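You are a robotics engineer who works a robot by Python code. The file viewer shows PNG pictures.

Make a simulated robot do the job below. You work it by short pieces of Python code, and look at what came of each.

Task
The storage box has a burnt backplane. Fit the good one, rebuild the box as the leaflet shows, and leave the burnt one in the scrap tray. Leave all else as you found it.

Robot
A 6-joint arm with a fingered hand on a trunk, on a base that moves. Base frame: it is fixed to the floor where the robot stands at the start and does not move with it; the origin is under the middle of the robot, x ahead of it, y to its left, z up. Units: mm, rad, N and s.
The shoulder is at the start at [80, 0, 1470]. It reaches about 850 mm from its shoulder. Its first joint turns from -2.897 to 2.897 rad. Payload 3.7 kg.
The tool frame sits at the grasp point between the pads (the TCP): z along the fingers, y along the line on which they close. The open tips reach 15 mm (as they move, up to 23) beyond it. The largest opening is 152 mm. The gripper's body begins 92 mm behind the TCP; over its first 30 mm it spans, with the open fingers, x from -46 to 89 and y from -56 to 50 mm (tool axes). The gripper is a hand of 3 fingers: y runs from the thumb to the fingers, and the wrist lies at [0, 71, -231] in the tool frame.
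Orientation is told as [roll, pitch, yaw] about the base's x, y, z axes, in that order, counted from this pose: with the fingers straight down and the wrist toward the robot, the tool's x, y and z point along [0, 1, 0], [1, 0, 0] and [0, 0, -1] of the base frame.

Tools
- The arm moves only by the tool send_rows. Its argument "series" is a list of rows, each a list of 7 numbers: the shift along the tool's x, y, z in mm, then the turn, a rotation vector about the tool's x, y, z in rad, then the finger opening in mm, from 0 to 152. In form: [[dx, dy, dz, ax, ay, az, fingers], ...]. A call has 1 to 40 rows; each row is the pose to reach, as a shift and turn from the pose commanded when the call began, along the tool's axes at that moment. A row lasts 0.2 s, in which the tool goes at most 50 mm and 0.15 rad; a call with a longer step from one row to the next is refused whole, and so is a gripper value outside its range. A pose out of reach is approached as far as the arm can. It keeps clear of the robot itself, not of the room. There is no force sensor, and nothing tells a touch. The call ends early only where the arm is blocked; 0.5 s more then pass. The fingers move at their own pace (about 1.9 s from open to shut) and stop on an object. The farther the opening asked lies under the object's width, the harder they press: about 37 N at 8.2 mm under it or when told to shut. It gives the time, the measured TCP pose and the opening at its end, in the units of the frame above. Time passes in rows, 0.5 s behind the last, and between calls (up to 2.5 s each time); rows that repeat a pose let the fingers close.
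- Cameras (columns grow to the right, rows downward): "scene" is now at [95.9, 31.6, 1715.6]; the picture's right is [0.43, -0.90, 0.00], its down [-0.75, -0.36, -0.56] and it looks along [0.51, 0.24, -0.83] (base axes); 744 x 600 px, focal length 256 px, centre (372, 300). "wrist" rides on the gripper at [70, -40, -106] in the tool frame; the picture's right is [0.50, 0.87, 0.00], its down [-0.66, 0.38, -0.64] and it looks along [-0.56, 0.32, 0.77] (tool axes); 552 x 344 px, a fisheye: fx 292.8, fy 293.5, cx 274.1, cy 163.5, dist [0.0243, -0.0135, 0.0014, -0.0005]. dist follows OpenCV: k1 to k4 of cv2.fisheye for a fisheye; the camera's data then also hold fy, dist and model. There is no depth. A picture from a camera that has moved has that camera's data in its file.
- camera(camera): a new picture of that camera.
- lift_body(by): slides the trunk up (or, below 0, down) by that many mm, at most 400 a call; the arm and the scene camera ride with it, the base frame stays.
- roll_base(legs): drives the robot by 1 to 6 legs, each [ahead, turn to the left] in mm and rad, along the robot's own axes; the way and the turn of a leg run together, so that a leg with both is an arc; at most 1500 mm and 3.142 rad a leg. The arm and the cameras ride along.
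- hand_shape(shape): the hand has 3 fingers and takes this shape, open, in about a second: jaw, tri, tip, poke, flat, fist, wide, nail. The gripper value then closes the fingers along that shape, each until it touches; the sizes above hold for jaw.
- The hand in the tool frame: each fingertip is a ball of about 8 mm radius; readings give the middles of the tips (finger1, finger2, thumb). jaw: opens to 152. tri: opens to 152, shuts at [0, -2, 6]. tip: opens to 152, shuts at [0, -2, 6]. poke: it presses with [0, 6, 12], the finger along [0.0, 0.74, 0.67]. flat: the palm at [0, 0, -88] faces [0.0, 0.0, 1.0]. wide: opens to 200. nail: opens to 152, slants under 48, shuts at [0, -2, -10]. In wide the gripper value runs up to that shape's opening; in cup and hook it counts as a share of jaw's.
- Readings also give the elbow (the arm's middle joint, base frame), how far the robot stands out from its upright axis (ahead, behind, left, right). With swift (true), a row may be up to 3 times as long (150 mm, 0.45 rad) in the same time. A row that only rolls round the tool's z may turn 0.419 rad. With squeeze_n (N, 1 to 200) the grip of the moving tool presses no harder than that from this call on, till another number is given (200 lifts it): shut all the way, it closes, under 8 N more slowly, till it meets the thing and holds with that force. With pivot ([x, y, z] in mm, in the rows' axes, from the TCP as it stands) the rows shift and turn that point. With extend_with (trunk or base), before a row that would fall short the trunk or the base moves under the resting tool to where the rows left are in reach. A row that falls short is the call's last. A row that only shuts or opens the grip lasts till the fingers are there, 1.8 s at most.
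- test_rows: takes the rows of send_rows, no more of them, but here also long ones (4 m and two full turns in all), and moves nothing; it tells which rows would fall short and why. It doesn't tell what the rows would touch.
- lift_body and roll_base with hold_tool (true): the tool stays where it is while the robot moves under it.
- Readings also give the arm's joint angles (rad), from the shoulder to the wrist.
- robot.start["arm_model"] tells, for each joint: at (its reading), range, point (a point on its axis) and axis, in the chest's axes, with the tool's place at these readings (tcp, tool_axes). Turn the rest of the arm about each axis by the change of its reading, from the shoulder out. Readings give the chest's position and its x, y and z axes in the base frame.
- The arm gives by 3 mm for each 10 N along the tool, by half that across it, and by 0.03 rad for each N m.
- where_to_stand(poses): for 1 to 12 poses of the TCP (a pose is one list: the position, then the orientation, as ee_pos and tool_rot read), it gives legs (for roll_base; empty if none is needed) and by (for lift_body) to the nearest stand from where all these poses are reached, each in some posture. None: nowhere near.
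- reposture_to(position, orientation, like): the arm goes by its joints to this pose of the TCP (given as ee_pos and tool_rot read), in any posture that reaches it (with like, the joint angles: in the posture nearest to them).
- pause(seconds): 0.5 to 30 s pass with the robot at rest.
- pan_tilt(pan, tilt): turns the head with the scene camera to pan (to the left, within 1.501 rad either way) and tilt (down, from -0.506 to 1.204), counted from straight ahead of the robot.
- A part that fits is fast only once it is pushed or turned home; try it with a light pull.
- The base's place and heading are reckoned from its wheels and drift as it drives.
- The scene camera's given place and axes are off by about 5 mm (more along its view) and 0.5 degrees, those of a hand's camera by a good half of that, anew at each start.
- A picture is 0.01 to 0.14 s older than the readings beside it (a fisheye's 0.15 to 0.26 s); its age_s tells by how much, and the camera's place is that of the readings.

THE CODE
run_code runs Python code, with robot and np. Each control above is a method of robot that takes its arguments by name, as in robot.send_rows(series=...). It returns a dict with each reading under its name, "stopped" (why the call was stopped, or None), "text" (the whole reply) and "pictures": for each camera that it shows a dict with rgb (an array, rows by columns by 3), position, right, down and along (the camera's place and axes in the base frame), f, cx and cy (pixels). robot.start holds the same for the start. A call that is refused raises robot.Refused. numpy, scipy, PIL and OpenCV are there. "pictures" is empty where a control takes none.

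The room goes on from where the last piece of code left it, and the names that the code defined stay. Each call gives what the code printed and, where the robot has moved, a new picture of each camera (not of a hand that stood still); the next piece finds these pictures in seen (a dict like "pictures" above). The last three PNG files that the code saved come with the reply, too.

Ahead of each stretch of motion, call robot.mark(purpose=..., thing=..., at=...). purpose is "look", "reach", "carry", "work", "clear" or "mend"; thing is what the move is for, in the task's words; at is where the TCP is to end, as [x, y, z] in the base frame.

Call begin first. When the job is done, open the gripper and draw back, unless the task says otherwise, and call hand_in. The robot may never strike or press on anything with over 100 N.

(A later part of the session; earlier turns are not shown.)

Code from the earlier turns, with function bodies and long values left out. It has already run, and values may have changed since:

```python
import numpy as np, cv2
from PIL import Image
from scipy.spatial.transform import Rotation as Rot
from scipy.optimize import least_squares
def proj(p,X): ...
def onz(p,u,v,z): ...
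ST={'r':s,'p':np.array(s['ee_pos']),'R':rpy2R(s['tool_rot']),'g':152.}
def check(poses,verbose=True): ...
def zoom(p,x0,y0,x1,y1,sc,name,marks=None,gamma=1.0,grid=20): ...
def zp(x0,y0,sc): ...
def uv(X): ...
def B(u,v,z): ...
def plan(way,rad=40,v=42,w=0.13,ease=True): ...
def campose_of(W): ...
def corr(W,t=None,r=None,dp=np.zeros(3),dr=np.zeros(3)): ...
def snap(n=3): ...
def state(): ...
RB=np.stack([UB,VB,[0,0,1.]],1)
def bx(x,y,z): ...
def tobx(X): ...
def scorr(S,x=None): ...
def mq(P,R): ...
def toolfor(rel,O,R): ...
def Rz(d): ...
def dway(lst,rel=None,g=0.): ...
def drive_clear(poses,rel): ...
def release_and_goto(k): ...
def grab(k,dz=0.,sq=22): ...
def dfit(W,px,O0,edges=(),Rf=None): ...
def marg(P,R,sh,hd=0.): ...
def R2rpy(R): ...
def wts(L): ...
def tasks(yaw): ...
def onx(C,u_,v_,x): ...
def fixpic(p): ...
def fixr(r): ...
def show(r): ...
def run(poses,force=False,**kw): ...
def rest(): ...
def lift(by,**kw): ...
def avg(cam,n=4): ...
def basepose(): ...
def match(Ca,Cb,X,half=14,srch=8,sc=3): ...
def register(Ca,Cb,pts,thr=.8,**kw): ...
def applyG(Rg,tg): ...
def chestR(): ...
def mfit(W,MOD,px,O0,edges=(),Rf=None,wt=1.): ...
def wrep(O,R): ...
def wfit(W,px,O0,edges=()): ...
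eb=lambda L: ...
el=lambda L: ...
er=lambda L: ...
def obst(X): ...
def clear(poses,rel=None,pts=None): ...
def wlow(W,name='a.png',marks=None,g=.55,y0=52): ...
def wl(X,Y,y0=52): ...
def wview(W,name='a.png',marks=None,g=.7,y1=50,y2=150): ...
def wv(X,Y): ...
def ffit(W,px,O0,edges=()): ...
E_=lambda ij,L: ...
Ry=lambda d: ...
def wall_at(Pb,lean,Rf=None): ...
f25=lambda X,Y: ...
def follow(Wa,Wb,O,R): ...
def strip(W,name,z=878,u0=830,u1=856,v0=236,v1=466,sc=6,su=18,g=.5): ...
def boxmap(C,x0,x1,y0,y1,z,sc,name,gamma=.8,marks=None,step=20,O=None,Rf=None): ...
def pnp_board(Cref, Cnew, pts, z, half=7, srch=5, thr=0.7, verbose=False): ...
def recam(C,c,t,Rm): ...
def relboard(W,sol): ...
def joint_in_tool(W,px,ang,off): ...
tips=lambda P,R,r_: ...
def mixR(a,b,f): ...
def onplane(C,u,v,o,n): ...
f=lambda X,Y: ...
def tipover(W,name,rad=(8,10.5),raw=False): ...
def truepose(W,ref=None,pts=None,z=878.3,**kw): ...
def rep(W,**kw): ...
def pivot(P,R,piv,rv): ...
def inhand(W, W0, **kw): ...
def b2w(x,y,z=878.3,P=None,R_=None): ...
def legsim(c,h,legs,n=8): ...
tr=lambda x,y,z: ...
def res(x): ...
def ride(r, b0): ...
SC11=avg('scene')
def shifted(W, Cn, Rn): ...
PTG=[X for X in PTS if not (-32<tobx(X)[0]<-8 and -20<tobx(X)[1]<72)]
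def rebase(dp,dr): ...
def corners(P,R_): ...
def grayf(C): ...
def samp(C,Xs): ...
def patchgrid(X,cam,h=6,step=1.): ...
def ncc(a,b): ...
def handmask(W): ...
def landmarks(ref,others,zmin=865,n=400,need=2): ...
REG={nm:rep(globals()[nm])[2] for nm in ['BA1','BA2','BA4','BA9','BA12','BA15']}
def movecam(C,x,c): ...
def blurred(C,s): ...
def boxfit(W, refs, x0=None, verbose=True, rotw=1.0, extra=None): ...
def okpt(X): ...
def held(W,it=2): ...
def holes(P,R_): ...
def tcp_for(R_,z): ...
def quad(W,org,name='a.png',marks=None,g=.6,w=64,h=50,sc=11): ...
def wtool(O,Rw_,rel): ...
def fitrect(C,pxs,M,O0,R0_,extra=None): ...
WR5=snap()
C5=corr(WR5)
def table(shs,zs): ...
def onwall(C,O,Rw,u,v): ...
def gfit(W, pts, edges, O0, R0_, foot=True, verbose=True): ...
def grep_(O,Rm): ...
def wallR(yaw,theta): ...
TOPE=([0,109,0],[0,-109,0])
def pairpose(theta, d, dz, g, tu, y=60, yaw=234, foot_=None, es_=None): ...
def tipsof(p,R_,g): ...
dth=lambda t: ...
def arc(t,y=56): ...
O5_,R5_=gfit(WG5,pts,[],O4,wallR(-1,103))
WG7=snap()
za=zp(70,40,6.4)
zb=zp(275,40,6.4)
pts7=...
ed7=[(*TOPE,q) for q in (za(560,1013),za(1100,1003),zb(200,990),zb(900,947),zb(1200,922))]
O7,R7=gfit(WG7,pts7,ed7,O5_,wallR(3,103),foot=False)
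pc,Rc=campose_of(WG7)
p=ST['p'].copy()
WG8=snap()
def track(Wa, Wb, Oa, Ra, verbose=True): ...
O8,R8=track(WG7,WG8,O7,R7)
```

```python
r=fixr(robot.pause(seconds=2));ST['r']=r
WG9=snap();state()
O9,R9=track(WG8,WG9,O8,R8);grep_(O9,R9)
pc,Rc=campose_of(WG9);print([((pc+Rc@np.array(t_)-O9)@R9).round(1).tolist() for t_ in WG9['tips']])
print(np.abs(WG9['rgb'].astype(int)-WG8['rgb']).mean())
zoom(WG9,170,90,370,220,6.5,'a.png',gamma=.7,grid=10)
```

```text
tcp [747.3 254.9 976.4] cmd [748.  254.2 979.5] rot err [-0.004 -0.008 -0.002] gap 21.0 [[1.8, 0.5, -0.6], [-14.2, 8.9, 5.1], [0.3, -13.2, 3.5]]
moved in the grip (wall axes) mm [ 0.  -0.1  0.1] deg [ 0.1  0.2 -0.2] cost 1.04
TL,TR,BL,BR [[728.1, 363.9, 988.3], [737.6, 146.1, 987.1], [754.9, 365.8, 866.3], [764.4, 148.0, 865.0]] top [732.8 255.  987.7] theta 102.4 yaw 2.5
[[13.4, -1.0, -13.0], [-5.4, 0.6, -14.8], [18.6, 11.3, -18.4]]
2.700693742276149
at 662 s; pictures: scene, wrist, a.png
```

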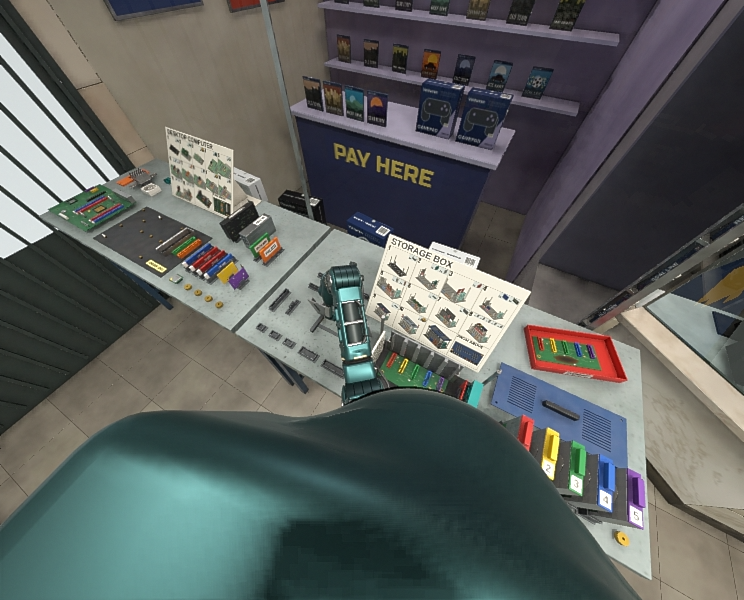

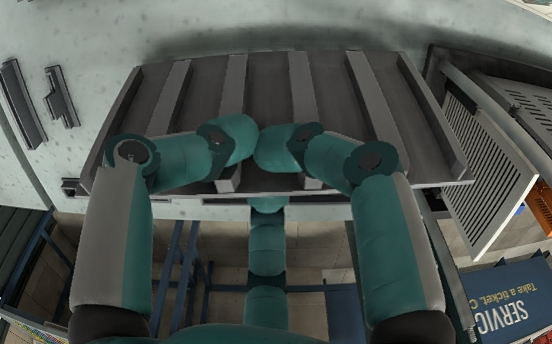

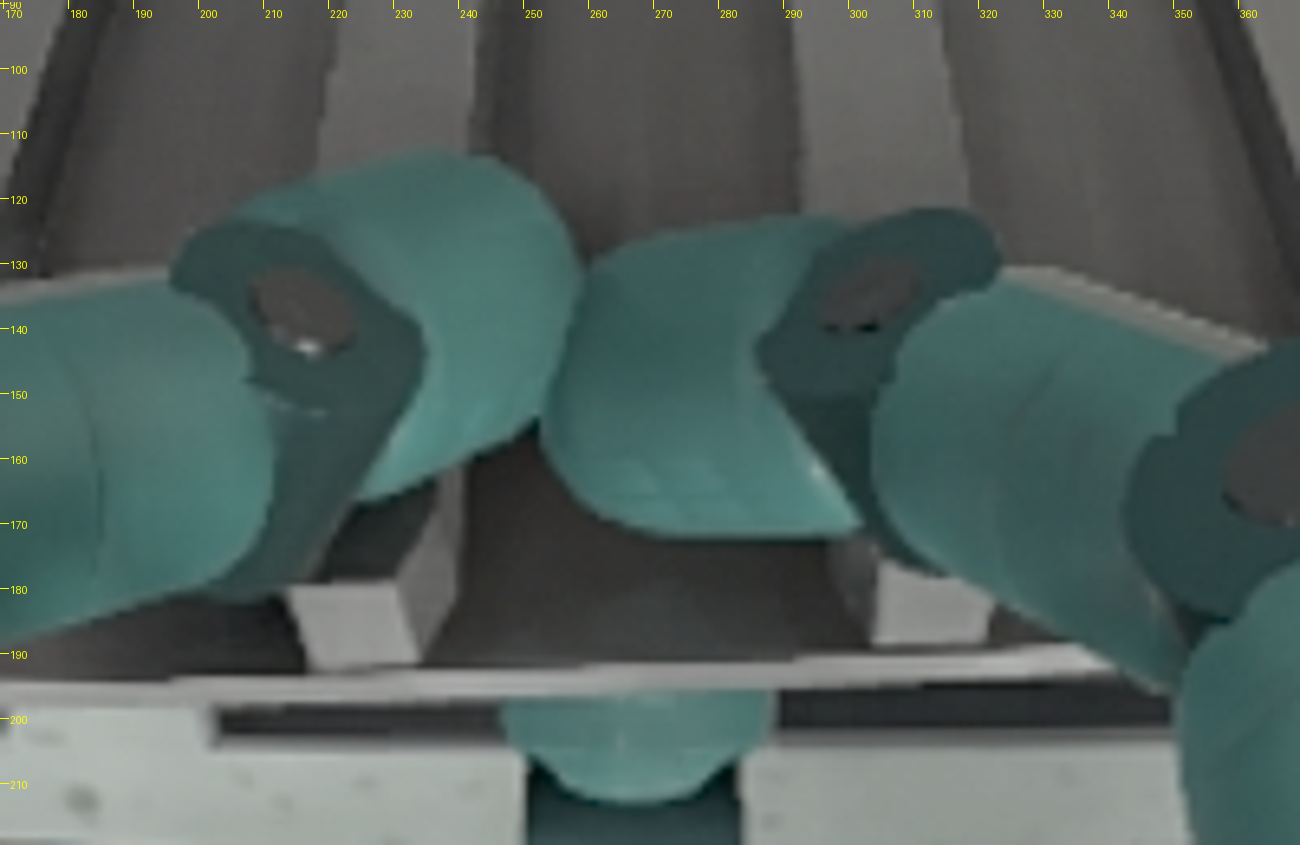

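```python
pc,Rc=campose_of(WG9);RELG=(Rc.T@(O9-pc),Rc.T@R9);print(RELG)
def wpose(x,y,zb,lean,rel=None):
    # wall with the middle of its outer lower edge at box (x,y,zb), top leaning toward the robot by lean deg
    Rw=RB@Ry(-lean);return wtool(bx(x,y,zb)+Rw@[0,0,125],Rw,RELG if rel is None else rel)
for su,sv,hd in [(410,-56,3),(291,-63,3),(250,-65,3),(210,-67,3),(280,-100,15)]:
    sh=B(su,sv,1479)
    print((su,sv),'over filter',[round(float(marg(*wpose(15,21.5,998,l),sh,hd)),2) for l in (12,16,20)])
    for zb in (942,930,915,900,870):
        print('   zb',zb,[round(float(marg(*wpose(-54.7,21.5,zb,l),sh,hd)),2) for l in (0,3,6,9,12)])
```

```text
(array([-11.992,   8.33 , -10.519]), array([[ 0.823, -0.541, -0.17 ],
       [-0.528, -0.841,  0.121],
       [-0.208, -0.009, -0.978]]))
(410, -56) over filter [-0.06, -0.0, 0.02]
   zb 942 [-0.05, -0.01, 0.02, 0.07, 0.07]
   zb 930 [-0.01, 0.03, 0.07, 0.11, 0.11]
   zb 915 [0.04, 0.08, 0.12, 0.17, 0.15]
   zb 900 [0.09, 0.13, 0.17, 0.22, 0.2]
   zb 870 [0.19, 0.23, 0.27, 0.32, 0.29]
(291, -63) over filter [0.1, 0.14, 0.18]
   zb 942 [0.08, 0.1, 0.12, 0.15, 0.18]
   zb 930 [0.11, 0.13, 0.16, 0.19, 0.22]
   zb 915 [0.16, 0.18, 0.2, 0.23, 0.27]
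   zb 900 [0.2, 0.22, 0.25, 0.28, 0.32]
   zb 870 [0.29, 0.31, 0.34, 0.37, 0.41]
(250, -65) over filter [0.17, 0.2, 0.24]
   zb 942 [0.14, 0.16, 0.18, 0.2, 0.23]
   zb 930 [0.18, 0.19, 0.21, 0.23, 0.26]
   zb 915 [0.22, 0.23, 0.25, 0.28, 0.31]
   zb 900 [0.26, 0.28, 0.3, 0.32, 0.35]
   zb 870 [0.35, 0.36, 0.38, 0.41, 0.45]
(210, -67) over filter [0.25, 0.28, 0.31]
   zb 942 [0.22, 0.23, 0.24, 0.26, 0.28]
   zb 930 [0.25, 0.26, 0.27, 0.29, 0.31]
   zb 915 [0.29, 0.3, 0.31, 0.33, 0.36]
   zb 900 [0.34, 0.34, 0.36, 0.38, 0.4]
   zb 870 [0.42, 0.43, 0.44, 0.46, 0.49]
(280, -100) over filter [0.16, 0.19, 0.24]
   zb 942 [0.14, 0.16, 0.18, 0.21, 0.24]
   zb 930 [0.17, 0.19, 0.22, 0.25, 0.28]
   zb 915 [0.22, 0.24, 0.26, 0.29, 0.33]
   zb 900 [0.26, 0.28, 0.31, 0.34, 0.38]
   zb 870 [0.35, 0.37, 0.4, 0.44, 0.48]
at 662 s; pictures: none, as the robot has not moved
```

```python
lift(66)
b0=np.array(ST['r']['robot x, y, heading'])
r=fixr(robot.roll_base(legs=[[-122,0.03]]));print(r['stopped']);ride(r,b0)
rest();WG10=snap();SC14=avg('scene');state();basepose()
O10,R10=track(WG9,WG10,O9,R9);grep_(O10,R10)
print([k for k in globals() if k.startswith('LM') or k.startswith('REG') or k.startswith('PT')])
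```

```text
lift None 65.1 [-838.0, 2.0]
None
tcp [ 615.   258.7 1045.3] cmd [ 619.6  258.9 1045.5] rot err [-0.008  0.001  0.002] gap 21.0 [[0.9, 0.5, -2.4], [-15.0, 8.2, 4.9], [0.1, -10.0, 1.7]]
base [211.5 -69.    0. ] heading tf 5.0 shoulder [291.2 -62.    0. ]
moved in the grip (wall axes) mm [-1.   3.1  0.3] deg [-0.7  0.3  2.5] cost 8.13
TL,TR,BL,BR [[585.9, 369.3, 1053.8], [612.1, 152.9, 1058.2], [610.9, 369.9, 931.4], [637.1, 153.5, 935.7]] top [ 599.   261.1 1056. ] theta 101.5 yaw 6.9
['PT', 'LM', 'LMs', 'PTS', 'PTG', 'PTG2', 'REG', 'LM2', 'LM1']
at 666 s; pictures: scene, wrist
```

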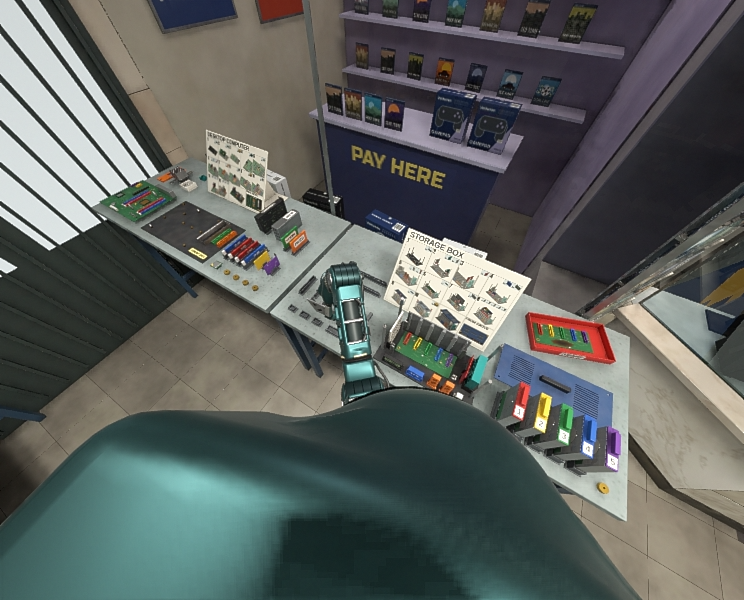

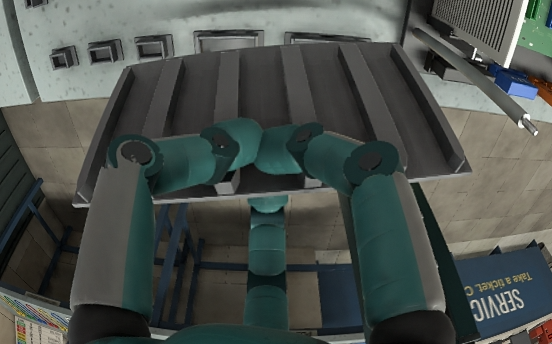

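```python
zoom(WG10,62,35,282,215,6.1,'a.png',gamma=.7,grid=10)
zoom(WG10,270,35,490,215,6.1,'b.png',gamma=.7,grid=10)
for nm in ('REG','LM','LM1','LM2'):
    v_=globals()[nm]
    try: print(nm,[uv(np.array(x)).tolist() for x in v_])
    except Exception as e: print(nm,type(v_),e)
for nm in ('SC5','SC7','SC8','SC9','SC10','SC11','SC12','SC13','SC14'): print(nm,uv(globals()[nm]['position']),uv(globals()[nm]['along']*100))
```

```text
REG <class 'dict'> ufunc 'matmul' did not contain a loop with signature matching types (dtype('<U3'), dtype('float64')) -> None
LM <class 'list'> setting an array element with a sequence. The requested array has an inhomogeneous shape after 1 dimensions. The detected shape was (3,) + inhomogeneous part.
LM1 [[604.1, -50.8, 910.0], [625.2, 83.0, 873.8], [595.4, -72.3, 871.8], [603.8, -2.3, 913.3], [751.3, 125.5, 872.2], [618.7, -100.2, 881.4], [617.8, 24.0, 904.4], [775.5, 124.3, 869.8], [616.8, -81.5, 941.8], [618.2, -103.3, 870.6], [616.2, -81.9, 921.4], [619.0, -74.2, 871.9], [616.7, -96.1, 912.0], [617.5, -96.5, 903.7], [620.4, -55.0, 870.7], [761.6, 110.7, 870.3], [618.0, -115.4, 870.7], [762.7, -118.9, 869.2], [763.7, 124.7, 873.4], [758.0, 111.4, 872.5], [621.8, 68.2, 905.2], [763.6, 120.9, 869.2], [777.8, 113.9, 871.6], [696.6, -52.1, 1007.3], [668.0, 94.1, 871.1], [780.2, -140.0, 870.5], [780.2, -120.0, 870.5], [780.3, -100.0, 870.5], [780.4, -80.0, 870.5], [780.5, -60.0, 870.5], [780.6, -40.0, 870.5], [780.7, -20.0, 870.5], [780.8, -0.0, 870.5], [780.9, 20.0, 870.5], [781.0, 40.0, 870.5], [781.1, 60.0, 870.5], [781.1, 80.0, 870.5]]
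LM2 [[604.2, -51.3, 909.7], [599.5, 19.0, 873.5], [623.3, -49.5, 913.2], [604.0, -116.3, 881.3], [617.7, -98.9, 883.5], [621.1, -101.6, 881.5], [594.9, -72.9, 871.2], [617.3, -81.5, 933.6], [619.6, -102.4, 871.5], [620.6, -73.9, 871.5], [617.3, -82.0, 924.3], [617.5, -80.5, 919.8], [621.6, 3.5, 871.1], [621.8, -54.2, 871.7], [620.6, 20.4, 871.1], [622.1, -53.6, 880.6], [617.6, -114.9, 870.0], [755.3, -132.6, 910.5], [777.1, 113.2, 868.0], [755.5, -132.7, 899.8], [620.8, -82.9, 882.7], [758.0, 72.6, 908.9], [755.6, -132.0, 907.1], [765.7, 113.8, 869.4], [597.0, -72.4, 865.7], [756.0, -131.8, 895.6], [755.7, -131.9, 890.5], [758.0, 72.5, 892.0], [757.8, 72.4, 902.2], [621.2, -45.2, 910.7], [766.5, -126.2, 874.2], [621.0, -90.5, 873.5], [621.1, 69.2, 873.1], [757.8, 72.7, 897.0], [780.2, -140.0, 870.5], [780.2, -120.0, 870.5], [780.3, -100.0, 870.5], [780.4, -80.0, 870.5], [780.5, -60.0, 870.5], [780.6, -40.0, 870.5], [780.7, -20.0, 870.5], [780.8, -0.0, 870.5], [780.9, 20.0, 870.5], [781.0, 40.0, 870.5], [781.1, 60.0, 870.5], [781.1, 80.0, 870.5]]
SC5 [ 308.   -37.2 1727.3] [ 55.   10.5 -82.9]
SC7 [ 452.8  -14.1 1727.2] [ 48.1  28.5 -82.9]
SC8 [ 455.9  -14.1 1724.3] [ 47.2  30.3 -82.8]
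SC9 [ 527.4 -297.9 1724.3] [ 56.   -0.7 -82.8]
SC10 [ 527.4 -298.  1549.5] [ 56.1  -0.7 -82.8]
SC11 [ 424.2  -25.  1723.3] [ 49.1  27.1 -82.8]
SC12 [ 422.2  -25.5 1723.6] [ 49.2  27.2 -82.7]
SC13 [ 423.9  -25.  1723.4] [ 49.1  27.1 -82.8]
SC14 [ 301.6  -30.6 1723.2] [ 48.3  28.6 -82.8]
at 666 s; pictures: a.png, b.png
```

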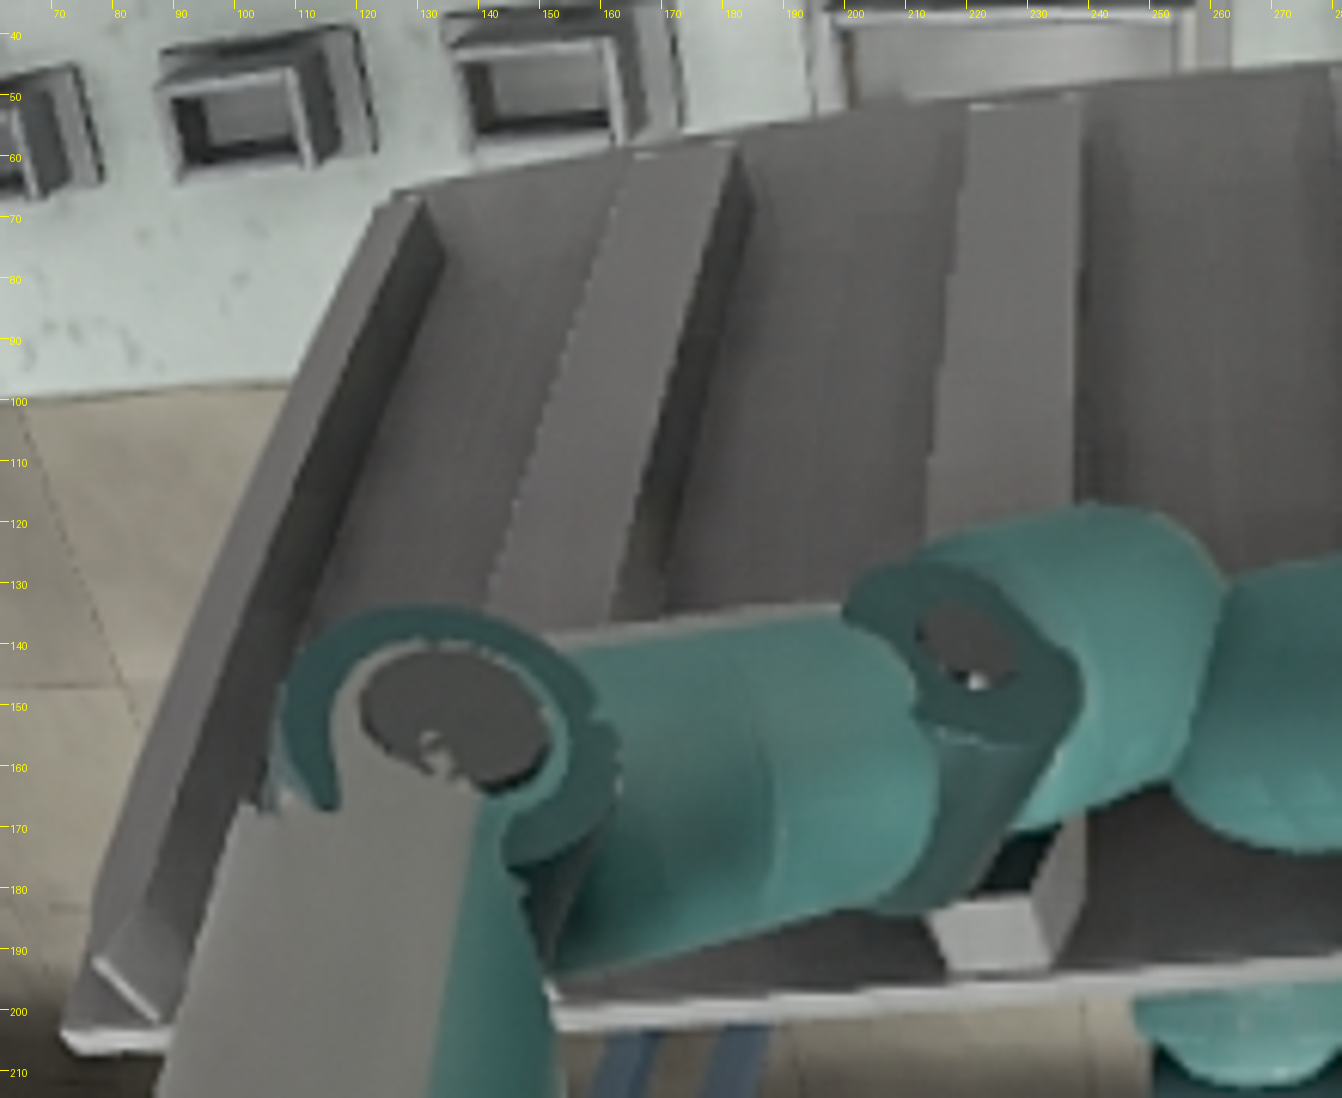

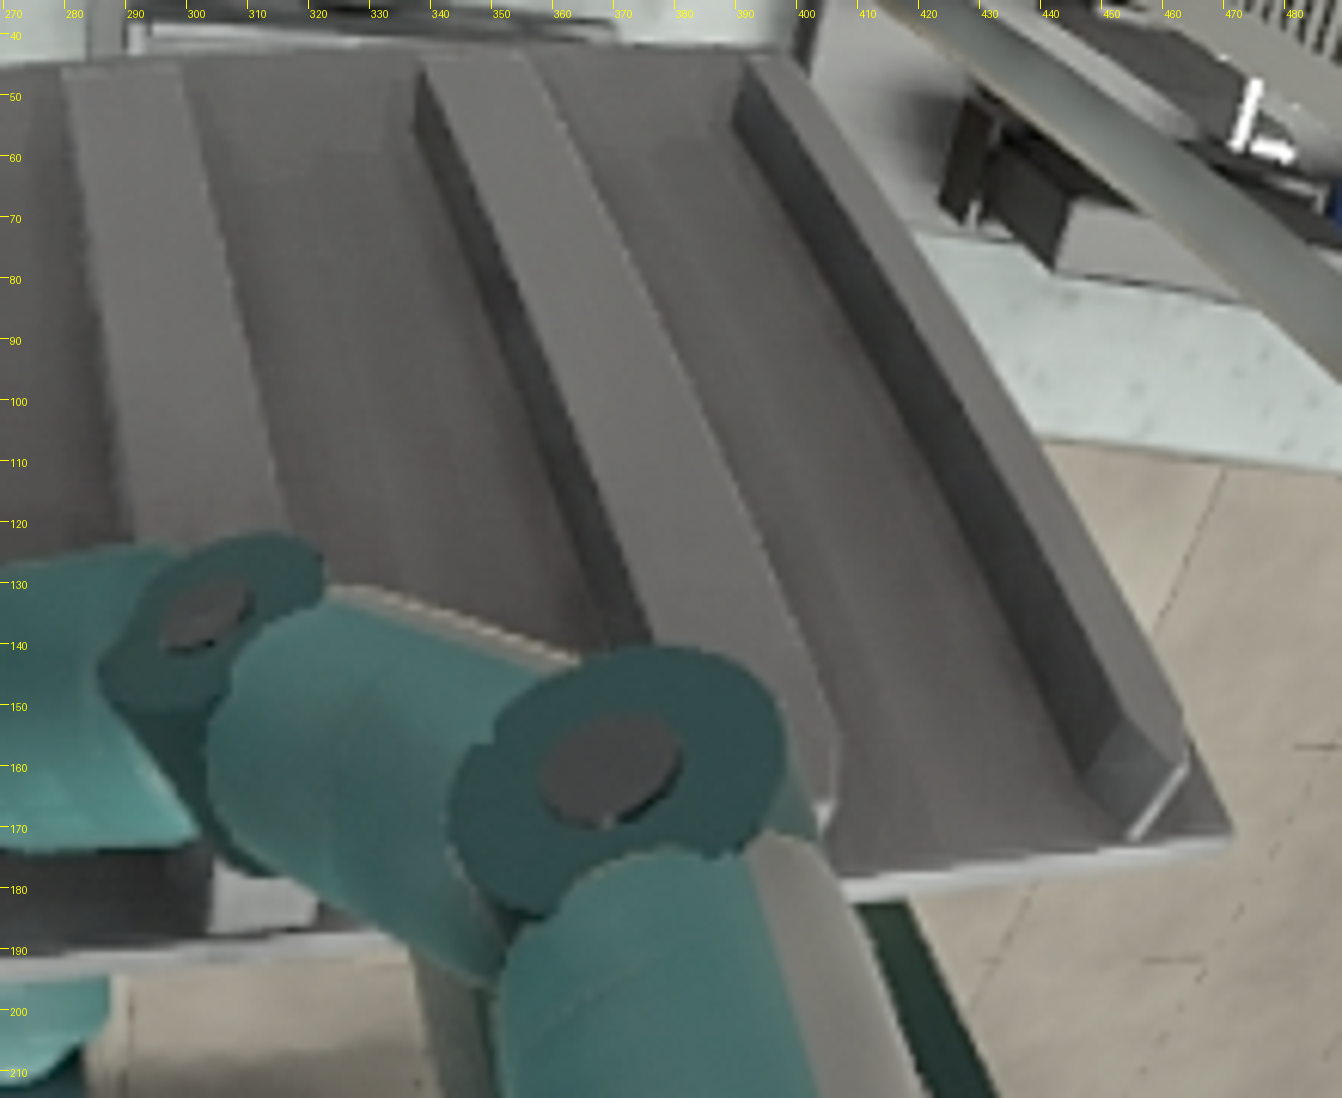

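```python
za=zp(62,35,6.1);zb=zp(270,35,6.1)
pts10=[([3,109,0],za(60,1030)),([3,-109,0],zb(1236,835)),([3,-109,-125],zb(787,45)),([13,20,-1],za(977,897)),([3,20,-1],za(1000,970)),([13,-97.7,-1],zb(1186,764)),([13,97.7,-1],za(98,959)),([3,-97.7,-1],zb(1132,838)),([3,97.7,-1],za(157,1020))]+\
 [([13,y_,-103.5],q) for y_,q in ((93.3,za(421,197)),(66.8,za(625,156)),(53.2,za(737,141)),(26.8,za(968,105)),(13.2,za(1087,94)),(-13.2,zb(62,70)),(-26.8,zb(180,63)),(-53.2,zb(421,58)),(-66.8,zb(530,55)),(-93.3,zb(748,57)))]
IB=([3,109,-125],[3,-109,-125])
ed10=[(*TOPE,q) for q in (za(120,1053),za(620,1028),za(1100,997),zb(300,966),zb(920,895),zb(1180,858))]+[(*IB,q) for q in (za(520,168),za(850,108),za(1200,72),zb(250,50),zb(660,42))]
O10,R10=gfit(WG10,pts10,ed10,O10,R10,foot=False)
pc,Rc=campose_of(WG10);print([((pc+Rc@np.array(t_)-O10)@R10).round(1).tolist() for t_ in WG10['tips']], ((pc-O10)@R10).round(1),uv(pc))
RELG2=(Rc.T@(O10-pc),Rc.T@R10);print('change',(RELG2[0]-RELG[0]).round(1),np.degrees(Rot.from_matrix(RELG[1].T@RELG2[1]).as_rotvec()).round(1))
print({k:(type(v_)) for k,v_ in REG.items()})
rp=[B(900,455,875),B(841,455,875),B(600,470,870),B(600,410,870),B(600,365,870),B(720,500,870),B(703,52,880),B(717,12,882),B(717,-28,882),B(717,-68,882),B(717,-108,882),B(812,-434,885),B(990,-440,870),B(870,-340,875),B(870,-540,875)]
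Rg,tg=register(scorr(SC11),scorr(SC14),rp,thr=.75)
```

```text
res [-0.1  0.5  0.4  0.1 -0.7 -0.9 -0.2  0.7  0.3  0.1 -0.1  0.8 -0.7  0.4  0.6 -0.  -0.3 -0.   0.4  0.3  0.4  0.9  0.4  0.4 -0.   1.1  0.4  0.7 -0.3  1.2  0.6
  1.  -0.6  0.3  0.5  0.5 -0.2  0.5  0.8  0.4  0.4  1.7  0.5 -0.3  1.5  0.6  1.2  1.1  0.9]
TL,TR,BL,BR [[589.7, 366.5, 1060.5], [610.7, 149.7, 1051.2], [619.4, 374.6, 939.4], [640.4, 157.8, 930.0]] top [ 600.2  258.1 1055.9] theta 104.1 yaw 5.5
[[12.6, -1.1, -11.6], [-6.2, 1.0, -14.4], [16.5, 7.8, -17.3]] [ 11.6  -0.3 -13.8] [ 614.7  259.7 1045.3]
change [-0. -0. -0.] [ 2.6 -2.2  0.4]
{'BA1': <class 'dict'>, 'BA2': <class 'dict'>, 'BA4': <class 'dict'>, 'BA9': <class 'dict'>, 'BA12': <class 'dict'>, 'BA15': <class 'dict'>}
[900. 455. 875.] None 0
[841. 455. 875.] [ 6.6 -1.9] 0.3
[600. 470. 870.] [ 0.7 -0.6] 0.97
[600. 410. 870.] [-0.8 -1.1] 0.98
[600. 365. 870.] [ 0.4 -0.7] 0.98
[720. 500. 870.] [-1.  -0.8] 0.97
[703.  52. 880.] None 0
[717.  12. 882.] None 0
[717. -28. 882.] [6.2 6.1] 0.6
[717. -68. 882.] None 0
[ 717. -108.  882.] [-3.2 -4.2] 0.24
[ 812. -434.  885.] [2.7 7.1] 0.94
[ 990. -440.  870.] [0.7 1.4] 0.99
[ 870. -340.  875.] [ 2.6 -4.2] 0.95
[ 870. -540.  875.] [ 2.9 -3.9] 0.97
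correction at [758.8  -1.5 873.1] uv [-1.   0.4] deg -0.16 rms 2.41
at 666 s; pictures: none, as the robot has not moved
```

```python
RELG=RELG2
WPG=np.array([[x,y,z] for x in (0,13) for y in np.linspace(-109,109,12) for z in (0,-60,-103.5 if x else -125)],float)
way=[(*wpose(5,316,1003,14),0),(*wpose(8,170,1003,13),0),(*wpose(-8,21.5,1000,12),0)]
poses=plan(way,rad=[45,60],v=26,w=.08)
clear(poses,RELG,WPG);check(poses)
robot.mark(purpose="carry",thing="front side wall",at=wpose(-54.7,21.5,870,0)[0].tolist())
run(poses)
rest();WG11=snap();state()
O11,R11=track(WG10,WG11,O10,R10);wrep(O11,R11)
zoom(WG11,0,0,552,344,2.5,'a.png',gamma=.8,marks=proj(corr(WG11),O11+np.array([p_[0] for p_ in pts10])@R11.T))
```

```text
{'part post': 35.1, 'part filter': 17.2, 'part fan': 26.0}
rows 17 margin 0.033 max dq 0.07 bad [] q end [ 0.12  0.38  0.    2.03  0.58 -1.97  2.48]
rows 17 margin 0.033 max dq 0.07 bad [] q end [ 0.12  0.38  0.    2.03  0.58 -1.97  2.48]
{'stopped': None, 't': 670.0, 'finger_gap': 21.0, 'joint angles': [0.117, 0.379, 0.0, 2.04, 0.572, -1.983, 2.489], 'robot x, y, heading': [220.2, -20.6, 0.303]} chest z 1477.4
meas-cmd uv [-3.  -0.2  0.8] [-0.006 -0.001 -0.001]
tcp [ 677.   -28.6 1112.1] cmd [ 679.9  -28.4 1111.2] rot err [-0.006 -0.001 -0.001] gap 21.0 [[0.9, 0.5, -2.4], [-15.0, 8.2, 4.9], [0.1, -10.0, 1.7]]
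moved in the grip (wall axes) mm [-0.1 -0.2 -0.3] deg [ 0.5 -0.3 -0. ] cost 2.91
top [ 663.4  -29.3 1121.9] [ -36.2   20.2 1121.9] rot(box) deg [  0.02 -12.41   0.07] BL [690.7  79.7 999.8] [ -9.5 129.3 999.8] BR [ 689.9 -138.3  999.8] [ -9.2 -88.7 999.8]
at 671 s; pictures: scene, wrist, a.png
```

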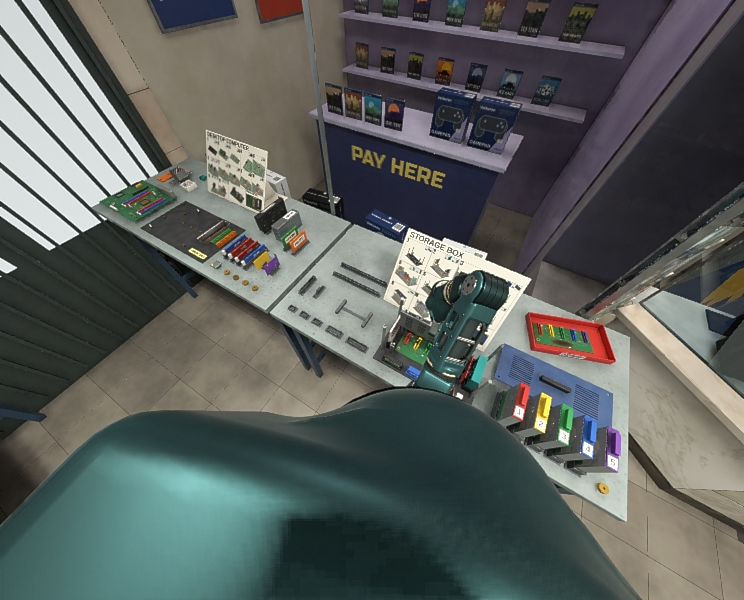

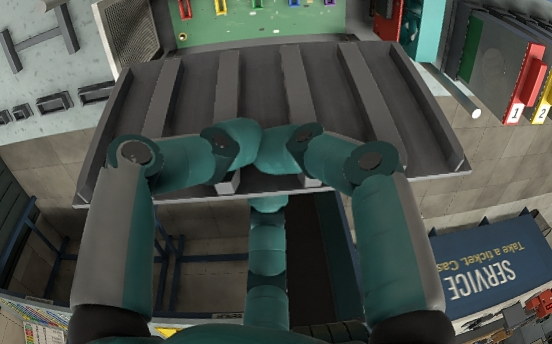

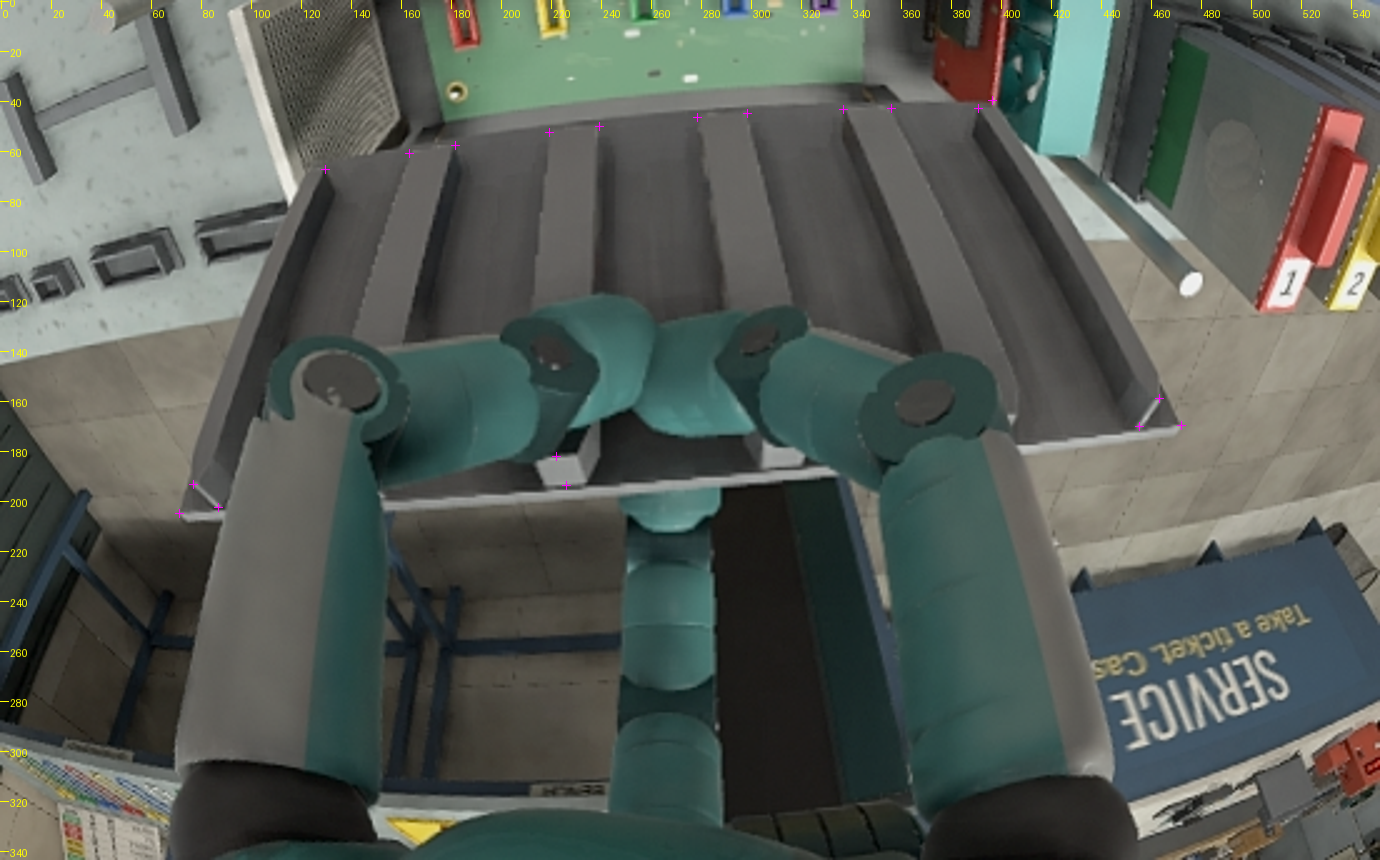

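```python
C11=corr(WG11)
boxmap(C11,-50,20,-90,130,878.3,5,'a.png')
boxmap(corr(WR5) if False else scorr(SC14),-50,60,-90,130,878.3,5,'b.png')
try: P_,R_,Cr=rep(WG11,pts=PTG)
except Exception as e: print(e)
print([tobx(x).tolist() for x in PTG])
for zb in (960,950,942,935,930,920,910,900,870):
    print('zb',zb,[mq(*wpose(-54.7,21.5,zb,l))[0].item() for l in (0,2,4,6,9,12)])
```

```text
7 shift [ 1.65 -2.16 -3.57] rot deg [-0.07 -4.03  0.09] rms 0.1 at [-21.7   5.4 878.3]
cmd [ -19.8   21.2 1111.2] true-cmd [12.8  0.7  3. ] meas-cmd [-2.9 -0.3  0.9] rot [-0.006  0.069 -0.002]
     tips [[-6.3, 21.1, 1116.6], [-24.5, 23.2, 1111.1], [-1.7, 30.0, 1111.4]]
[[25.0, 80.0, 878.3], [28.0, 48.0, 878.3], [15.0, 33.0, 878.3], [6.0, 43.0, 878.3], [17.0, 4.0, 878.3], [1.0, 2.0, 878.3], [32.0, 3.0, 878.3], [31.0, -32.0, 878.3], [19.0, -46.0, 878.3], [-3.0, -36.0, 878.3], [-17.0, -50.0, 878.3], [-36.0, 4.0, 878.3], [-2.0, 80.0, 878.3], [-28.0, 106.0, 878.3], [-16.0, -56.0, 878.3], [28.0, 48.0, 878.3], [34.0, 48.0, 878.3], [32.0, 3.0, 878.3], [36.0, -31.0, 878.3], [31.0, -32.0, 878.3], [36.0, 90.0, 878.3], [25.0, 80.0, 878.3], [-36.0, 4.0, 878.3], [-17.0, -50.0, 878.3], [19.0, -46.0, 878.3], [17.0, 4.0, 878.3], [15.0, 33.0, 878.3]]
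zb 960 [0.01, 0.01, 0.03, 0.04, 0.06, 0.09]
zb 950 [0.03, 0.04, 0.06, 0.07, 0.1, 0.13]
zb 942 [0.06, 0.07, 0.08, 0.09, 0.12, 0.15]
zb 935 [0.08, 0.09, 0.1, 0.12, 0.14, 0.18]
zb 930 [0.09, 0.1, 0.11, 0.13, 0.16, 0.19]
zb 920 [0.12, 0.13, 0.15, 0.16, 0.19, 0.22]
zb 910 [0.15, 0.16, 0.18, 0.19, 0.22, 0.26]
zb 900 [0.18, 0.19, 0.21, 0.22, 0.25, 0.29]
zb 870 [0.27, 0.28, 0.3, 0.32, 0.35, 0.39]
at 671 s; pictures: a.png, b.png
```

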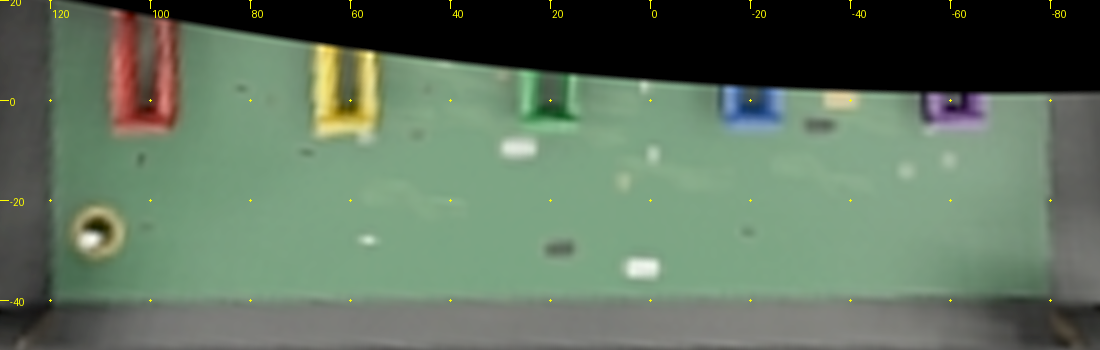

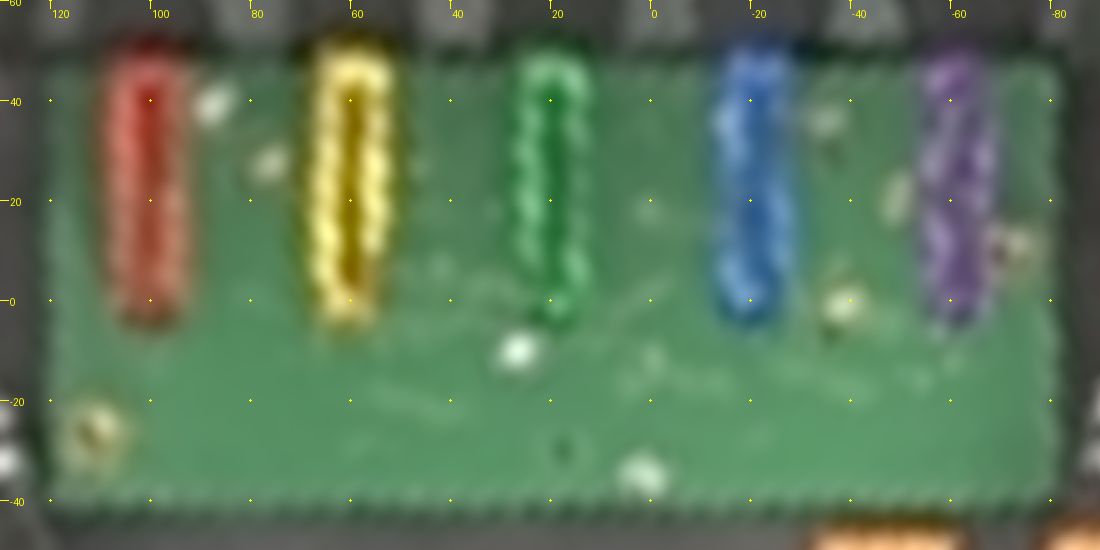

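```python
way=[(*wpose(-35,21.3,972,8),0),(*wpose(-53.5,21.3,953,3),0),(*wpose(-53.5,21.3,944,1),0)]
poses=plan(way,rad=[15,6],v=14,w=.04)
clear(poses,RELG,WPG)
run(poses)
rest();WG12=snap();state()
O12,R12=track(WG10,WG12,O10,R10);wrep(O12,R12)
C12=corr(WG12)
mk=proj(C12,O12+np.array([[3,109,-125],[3,-109,-125]])@R12.T);print(mk)
zoom(WG12,100,25,170,85,18,'a.png',gamma=.6,grid=5,marks=mk)
zoom(WG12,360,5,430,65,18,'b.png',gamma=.6,grid=5,marks=mk)
```

```text
{'part post': 26.7, 'part filter': 7.6, 'part fan': 22.3, 'part slotposts': 18.0}
rows 8 margin 0.034 max dq 0.04 bad [] q end [ 0.12  0.35  0.    1.84  0.57 -1.95  2.47]
{'stopped': None, 't': 672.6, 'finger_gap': 20.7, 'joint angles': [0.113, 0.34, 0.0, 1.852, 0.56, -1.955, 2.47], 'robot x, y, heading': [220.2, -20.6, 0.303]} chest z 1477.4
meas-cmd uv [-1.8  0.5 -0.4] [-0.005  0.001 -0.001]
tcp [ 653.9  -27.8 1054.9] cmd [ 655.8  -28.4 1055.4] rot err [-0.005  0.001 -0.001] gap 20.7 [[0.9, 0.5, -2.4], [-15.0, 8.2, 4.9], [0.1, -10.0, 1.7]]
moved in the grip (wall axes) mm [-0.  -0.1 -0.3] deg [ 0.3 -0.6  0.2] cost 3.5
top [ 641.4  -26.4 1069.1] [ -58.3   23.  1069.1] rot(box) deg [-0.02 -1.68  0.19] BL [645.2  82.6 944.1] [-55.  132.  944.1] BR [ 644.9 -135.4  944.2] [-54.3 -86.  944.2]
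[[124.419  64.078]
 [397.014  38.583]]
at 673 s; pictures: scene, wrist, a.png, b.png
```

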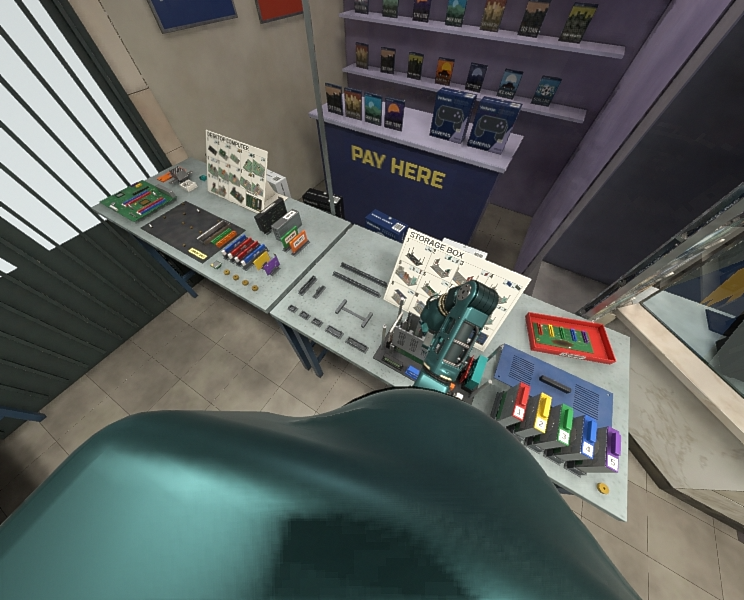

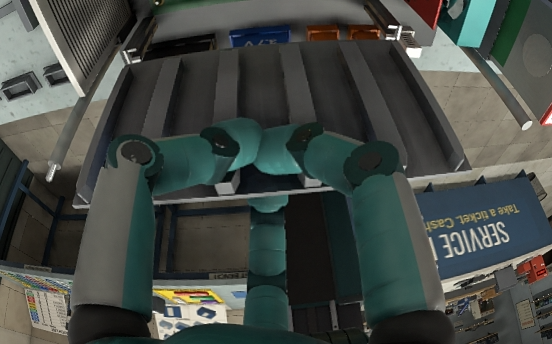

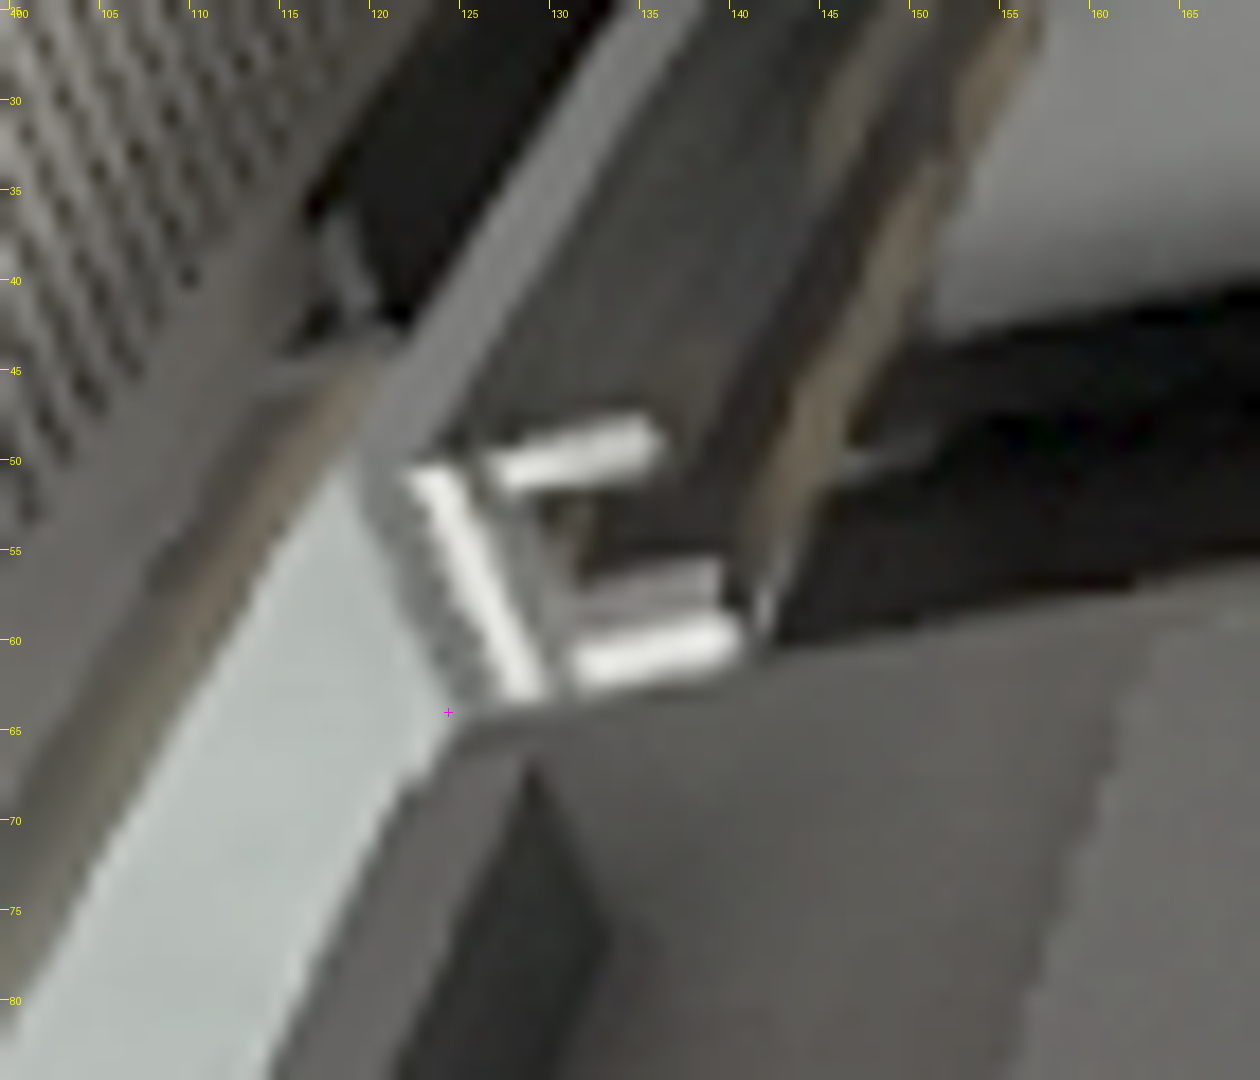

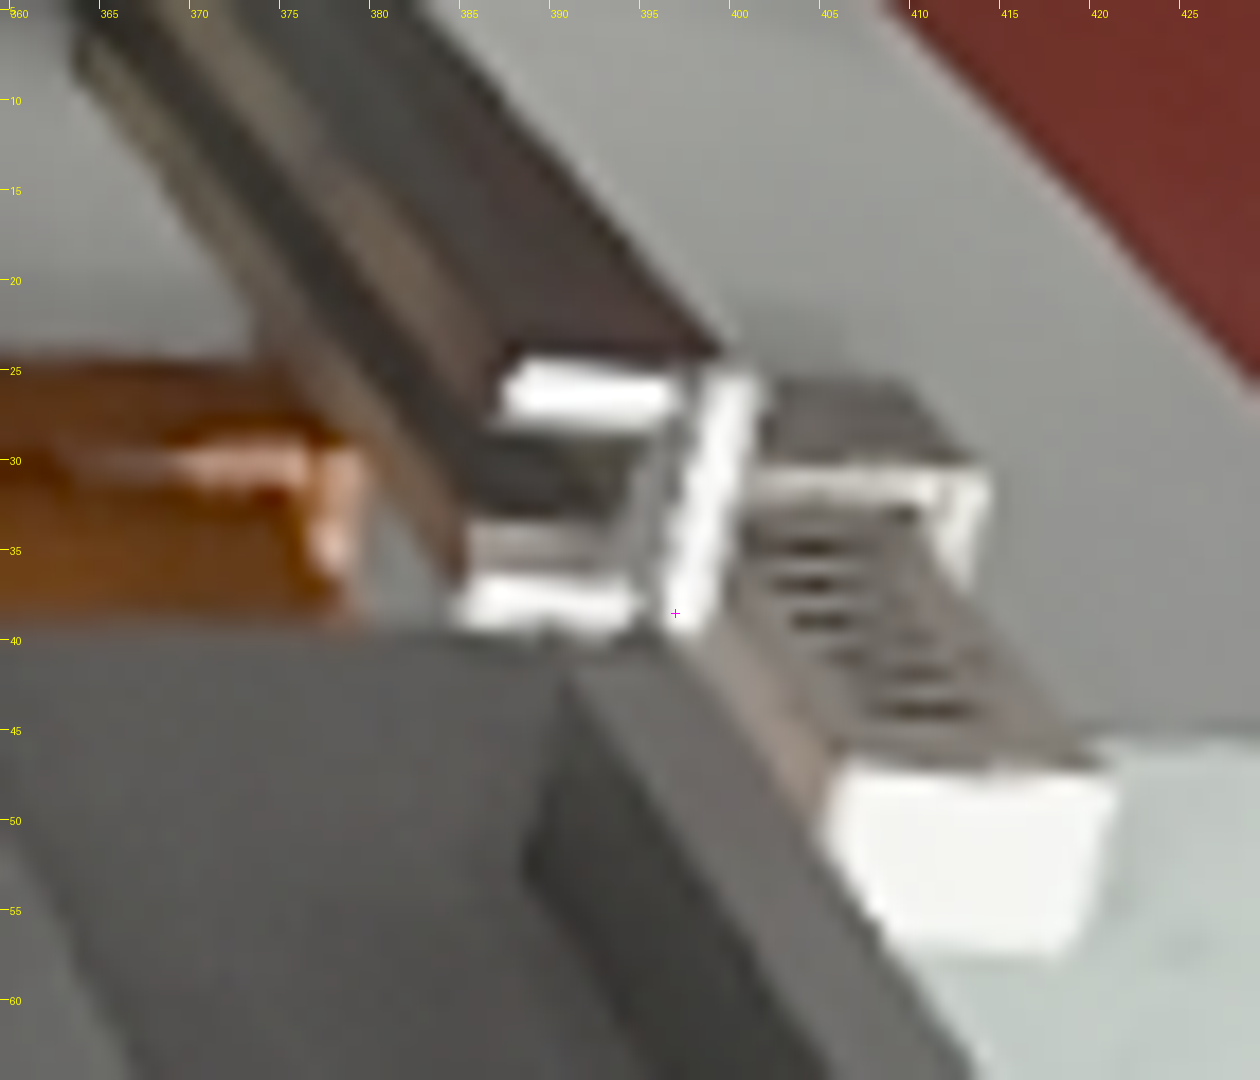

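```python
zl=zp(100,25,18);zr=zp(360,5,18)
for lab,q in (('L rear lip',zl(572,457)),('L front lip',zl(655,652)),('L web mid',zl(476,582)),('L web top',zl(430,468)),('R rear lip',zr(595,395)),('R front lip',zr(550,603)),('R web mid',zr(708,502)),('R web top',zr(733,374))):
    print(lab,np.round(q,1),tobx(onz(C12,*q,933.)))
for lab,q in (('BL inner',zl(460,712)),('edge',zl(900,637)),('edge',zr(200,640)),('BR inner',zr(665,640))): print(lab,tobx(onz(C12,*q,944.3)))
# the same features at the rear slots, for comparison
zl5=zp(116,28,18);zr5=zp(356,28,18)
for lab,q in (('L rear lip',zl5(530,553)),('L web mid',zl5(440,632)),('R rear lip',zr5(710,526)),('R front lip',zr5(670,722)),('R web mid',zr5(816,636))): print('rear',lab,tobx(onz(C5,*q,933.)))
```

```text
L rear lip [131.3  49.9] [-46.4 127.1 933. ]
L front lip [135.9  60.7] [-57.5 126.9 933. ]
L web mid [125.9  56.8] [-51.7 134.3 933. ]
L web top [123.4  50.5] [-45.3 134.2 933. ]
R rear lip [392.6  26.4] [-46.2 -85.6 933. ]
R front lip [390.1  38. ] [-57.3 -85.5 933. ]
R web mid [398.8  32.4] [-51.6 -92.5 933. ]
R web top [400.2  25.3] [-44.8 -92.4 933. ]
BL inner [-52.  131.4 944.3]
edge [-52.7 109.5 944.3]
edge [-53.  -63.5 944.3]
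BR inner [-52.6 -85.8 944.3]
rear L rear lip [ 58.8 129.1 933. ]
rear L web mid [ 55.2 134.7 933. ]
rear R rear lip [ 59.5 -85.2 933. ]
rear R front lip [ 49.  -85.4 933. ]
rear R web mid [ 54.3 -92.2 933. ]
at 673 s; pictures: none, as the robot has not moved
```

```python
CW=[-53.5+1.7,21.3-1.8]
run([(*wpose(CW[0],CW[1],z_,l_),0) for z_,l_ in ((940.5,.5),(937,0))])
rest();WG13=snap();state()
O13,R13=track(WG12,WG13,O12,R12);wrep(O13,R13)
C13=corr(WG13)
mk=proj(C13,O13+np.array([[3,109,-125],[3,-109,-125]])@R13.T);print(mk)
zoom(WG13,105,42,145,74,17,'a.png',gamma=.6,grid=5,marks=mk);a_=np.array(Image.open('a.png'))
zoom(WG13,376,18,416,50,17,'a.png',gamma=.6,grid=5,marks=mk);Image.fromarray(np.hstack([a_,np.array(Image.open('a.png'))])).save('a.png')
```

```text
rows 2 margin 0.065 max dq 0.04 bad [] q end [ 0.12  0.36  0.    1.8   0.56 -1.93  2.45]
{'stopped': None, 't': 673.7, 'finger_gap': 20.7, 'joint angles': [0.12, 0.351, 0.0, 1.806, 0.559, -1.941, 2.454], 'robot x, y, heading': [220.2, -20.6, 0.303]} chest z 1477.4
meas-cmd uv [-1.4  0.6 -0.7] [-0.005 -0.001  0.   ]
tcp [ 656.9  -29.9 1048.2] cmd [ 659.4  -30.3 1048.2] rot err [-0.005 -0.001  0.   ] gap 20.7 [[0.9, 0.5, -2.4], [-15.0, 8.2, 4.9], [0.1, -10.0, 1.7]]
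moved in the grip (wall axes) mm [-0.  -0.  -0.1] deg [ 0.1 -0.1  0. ] cost 1.7
top [ 646.4  -29.3 1062.4] [ -53.3   20.1 1062.4] rot(box) deg [ 0.1  -0.8   0.32] BL [648.   79.9 937.6] [-52.2 129.3 937.6] BR [ 648.2 -138.1  937.3] [-50.9 -88.7 937.3]
[[124.266  64.041]
 [396.885  38.235]]
at 674 s; pictures: scene, wrist, a.png
```

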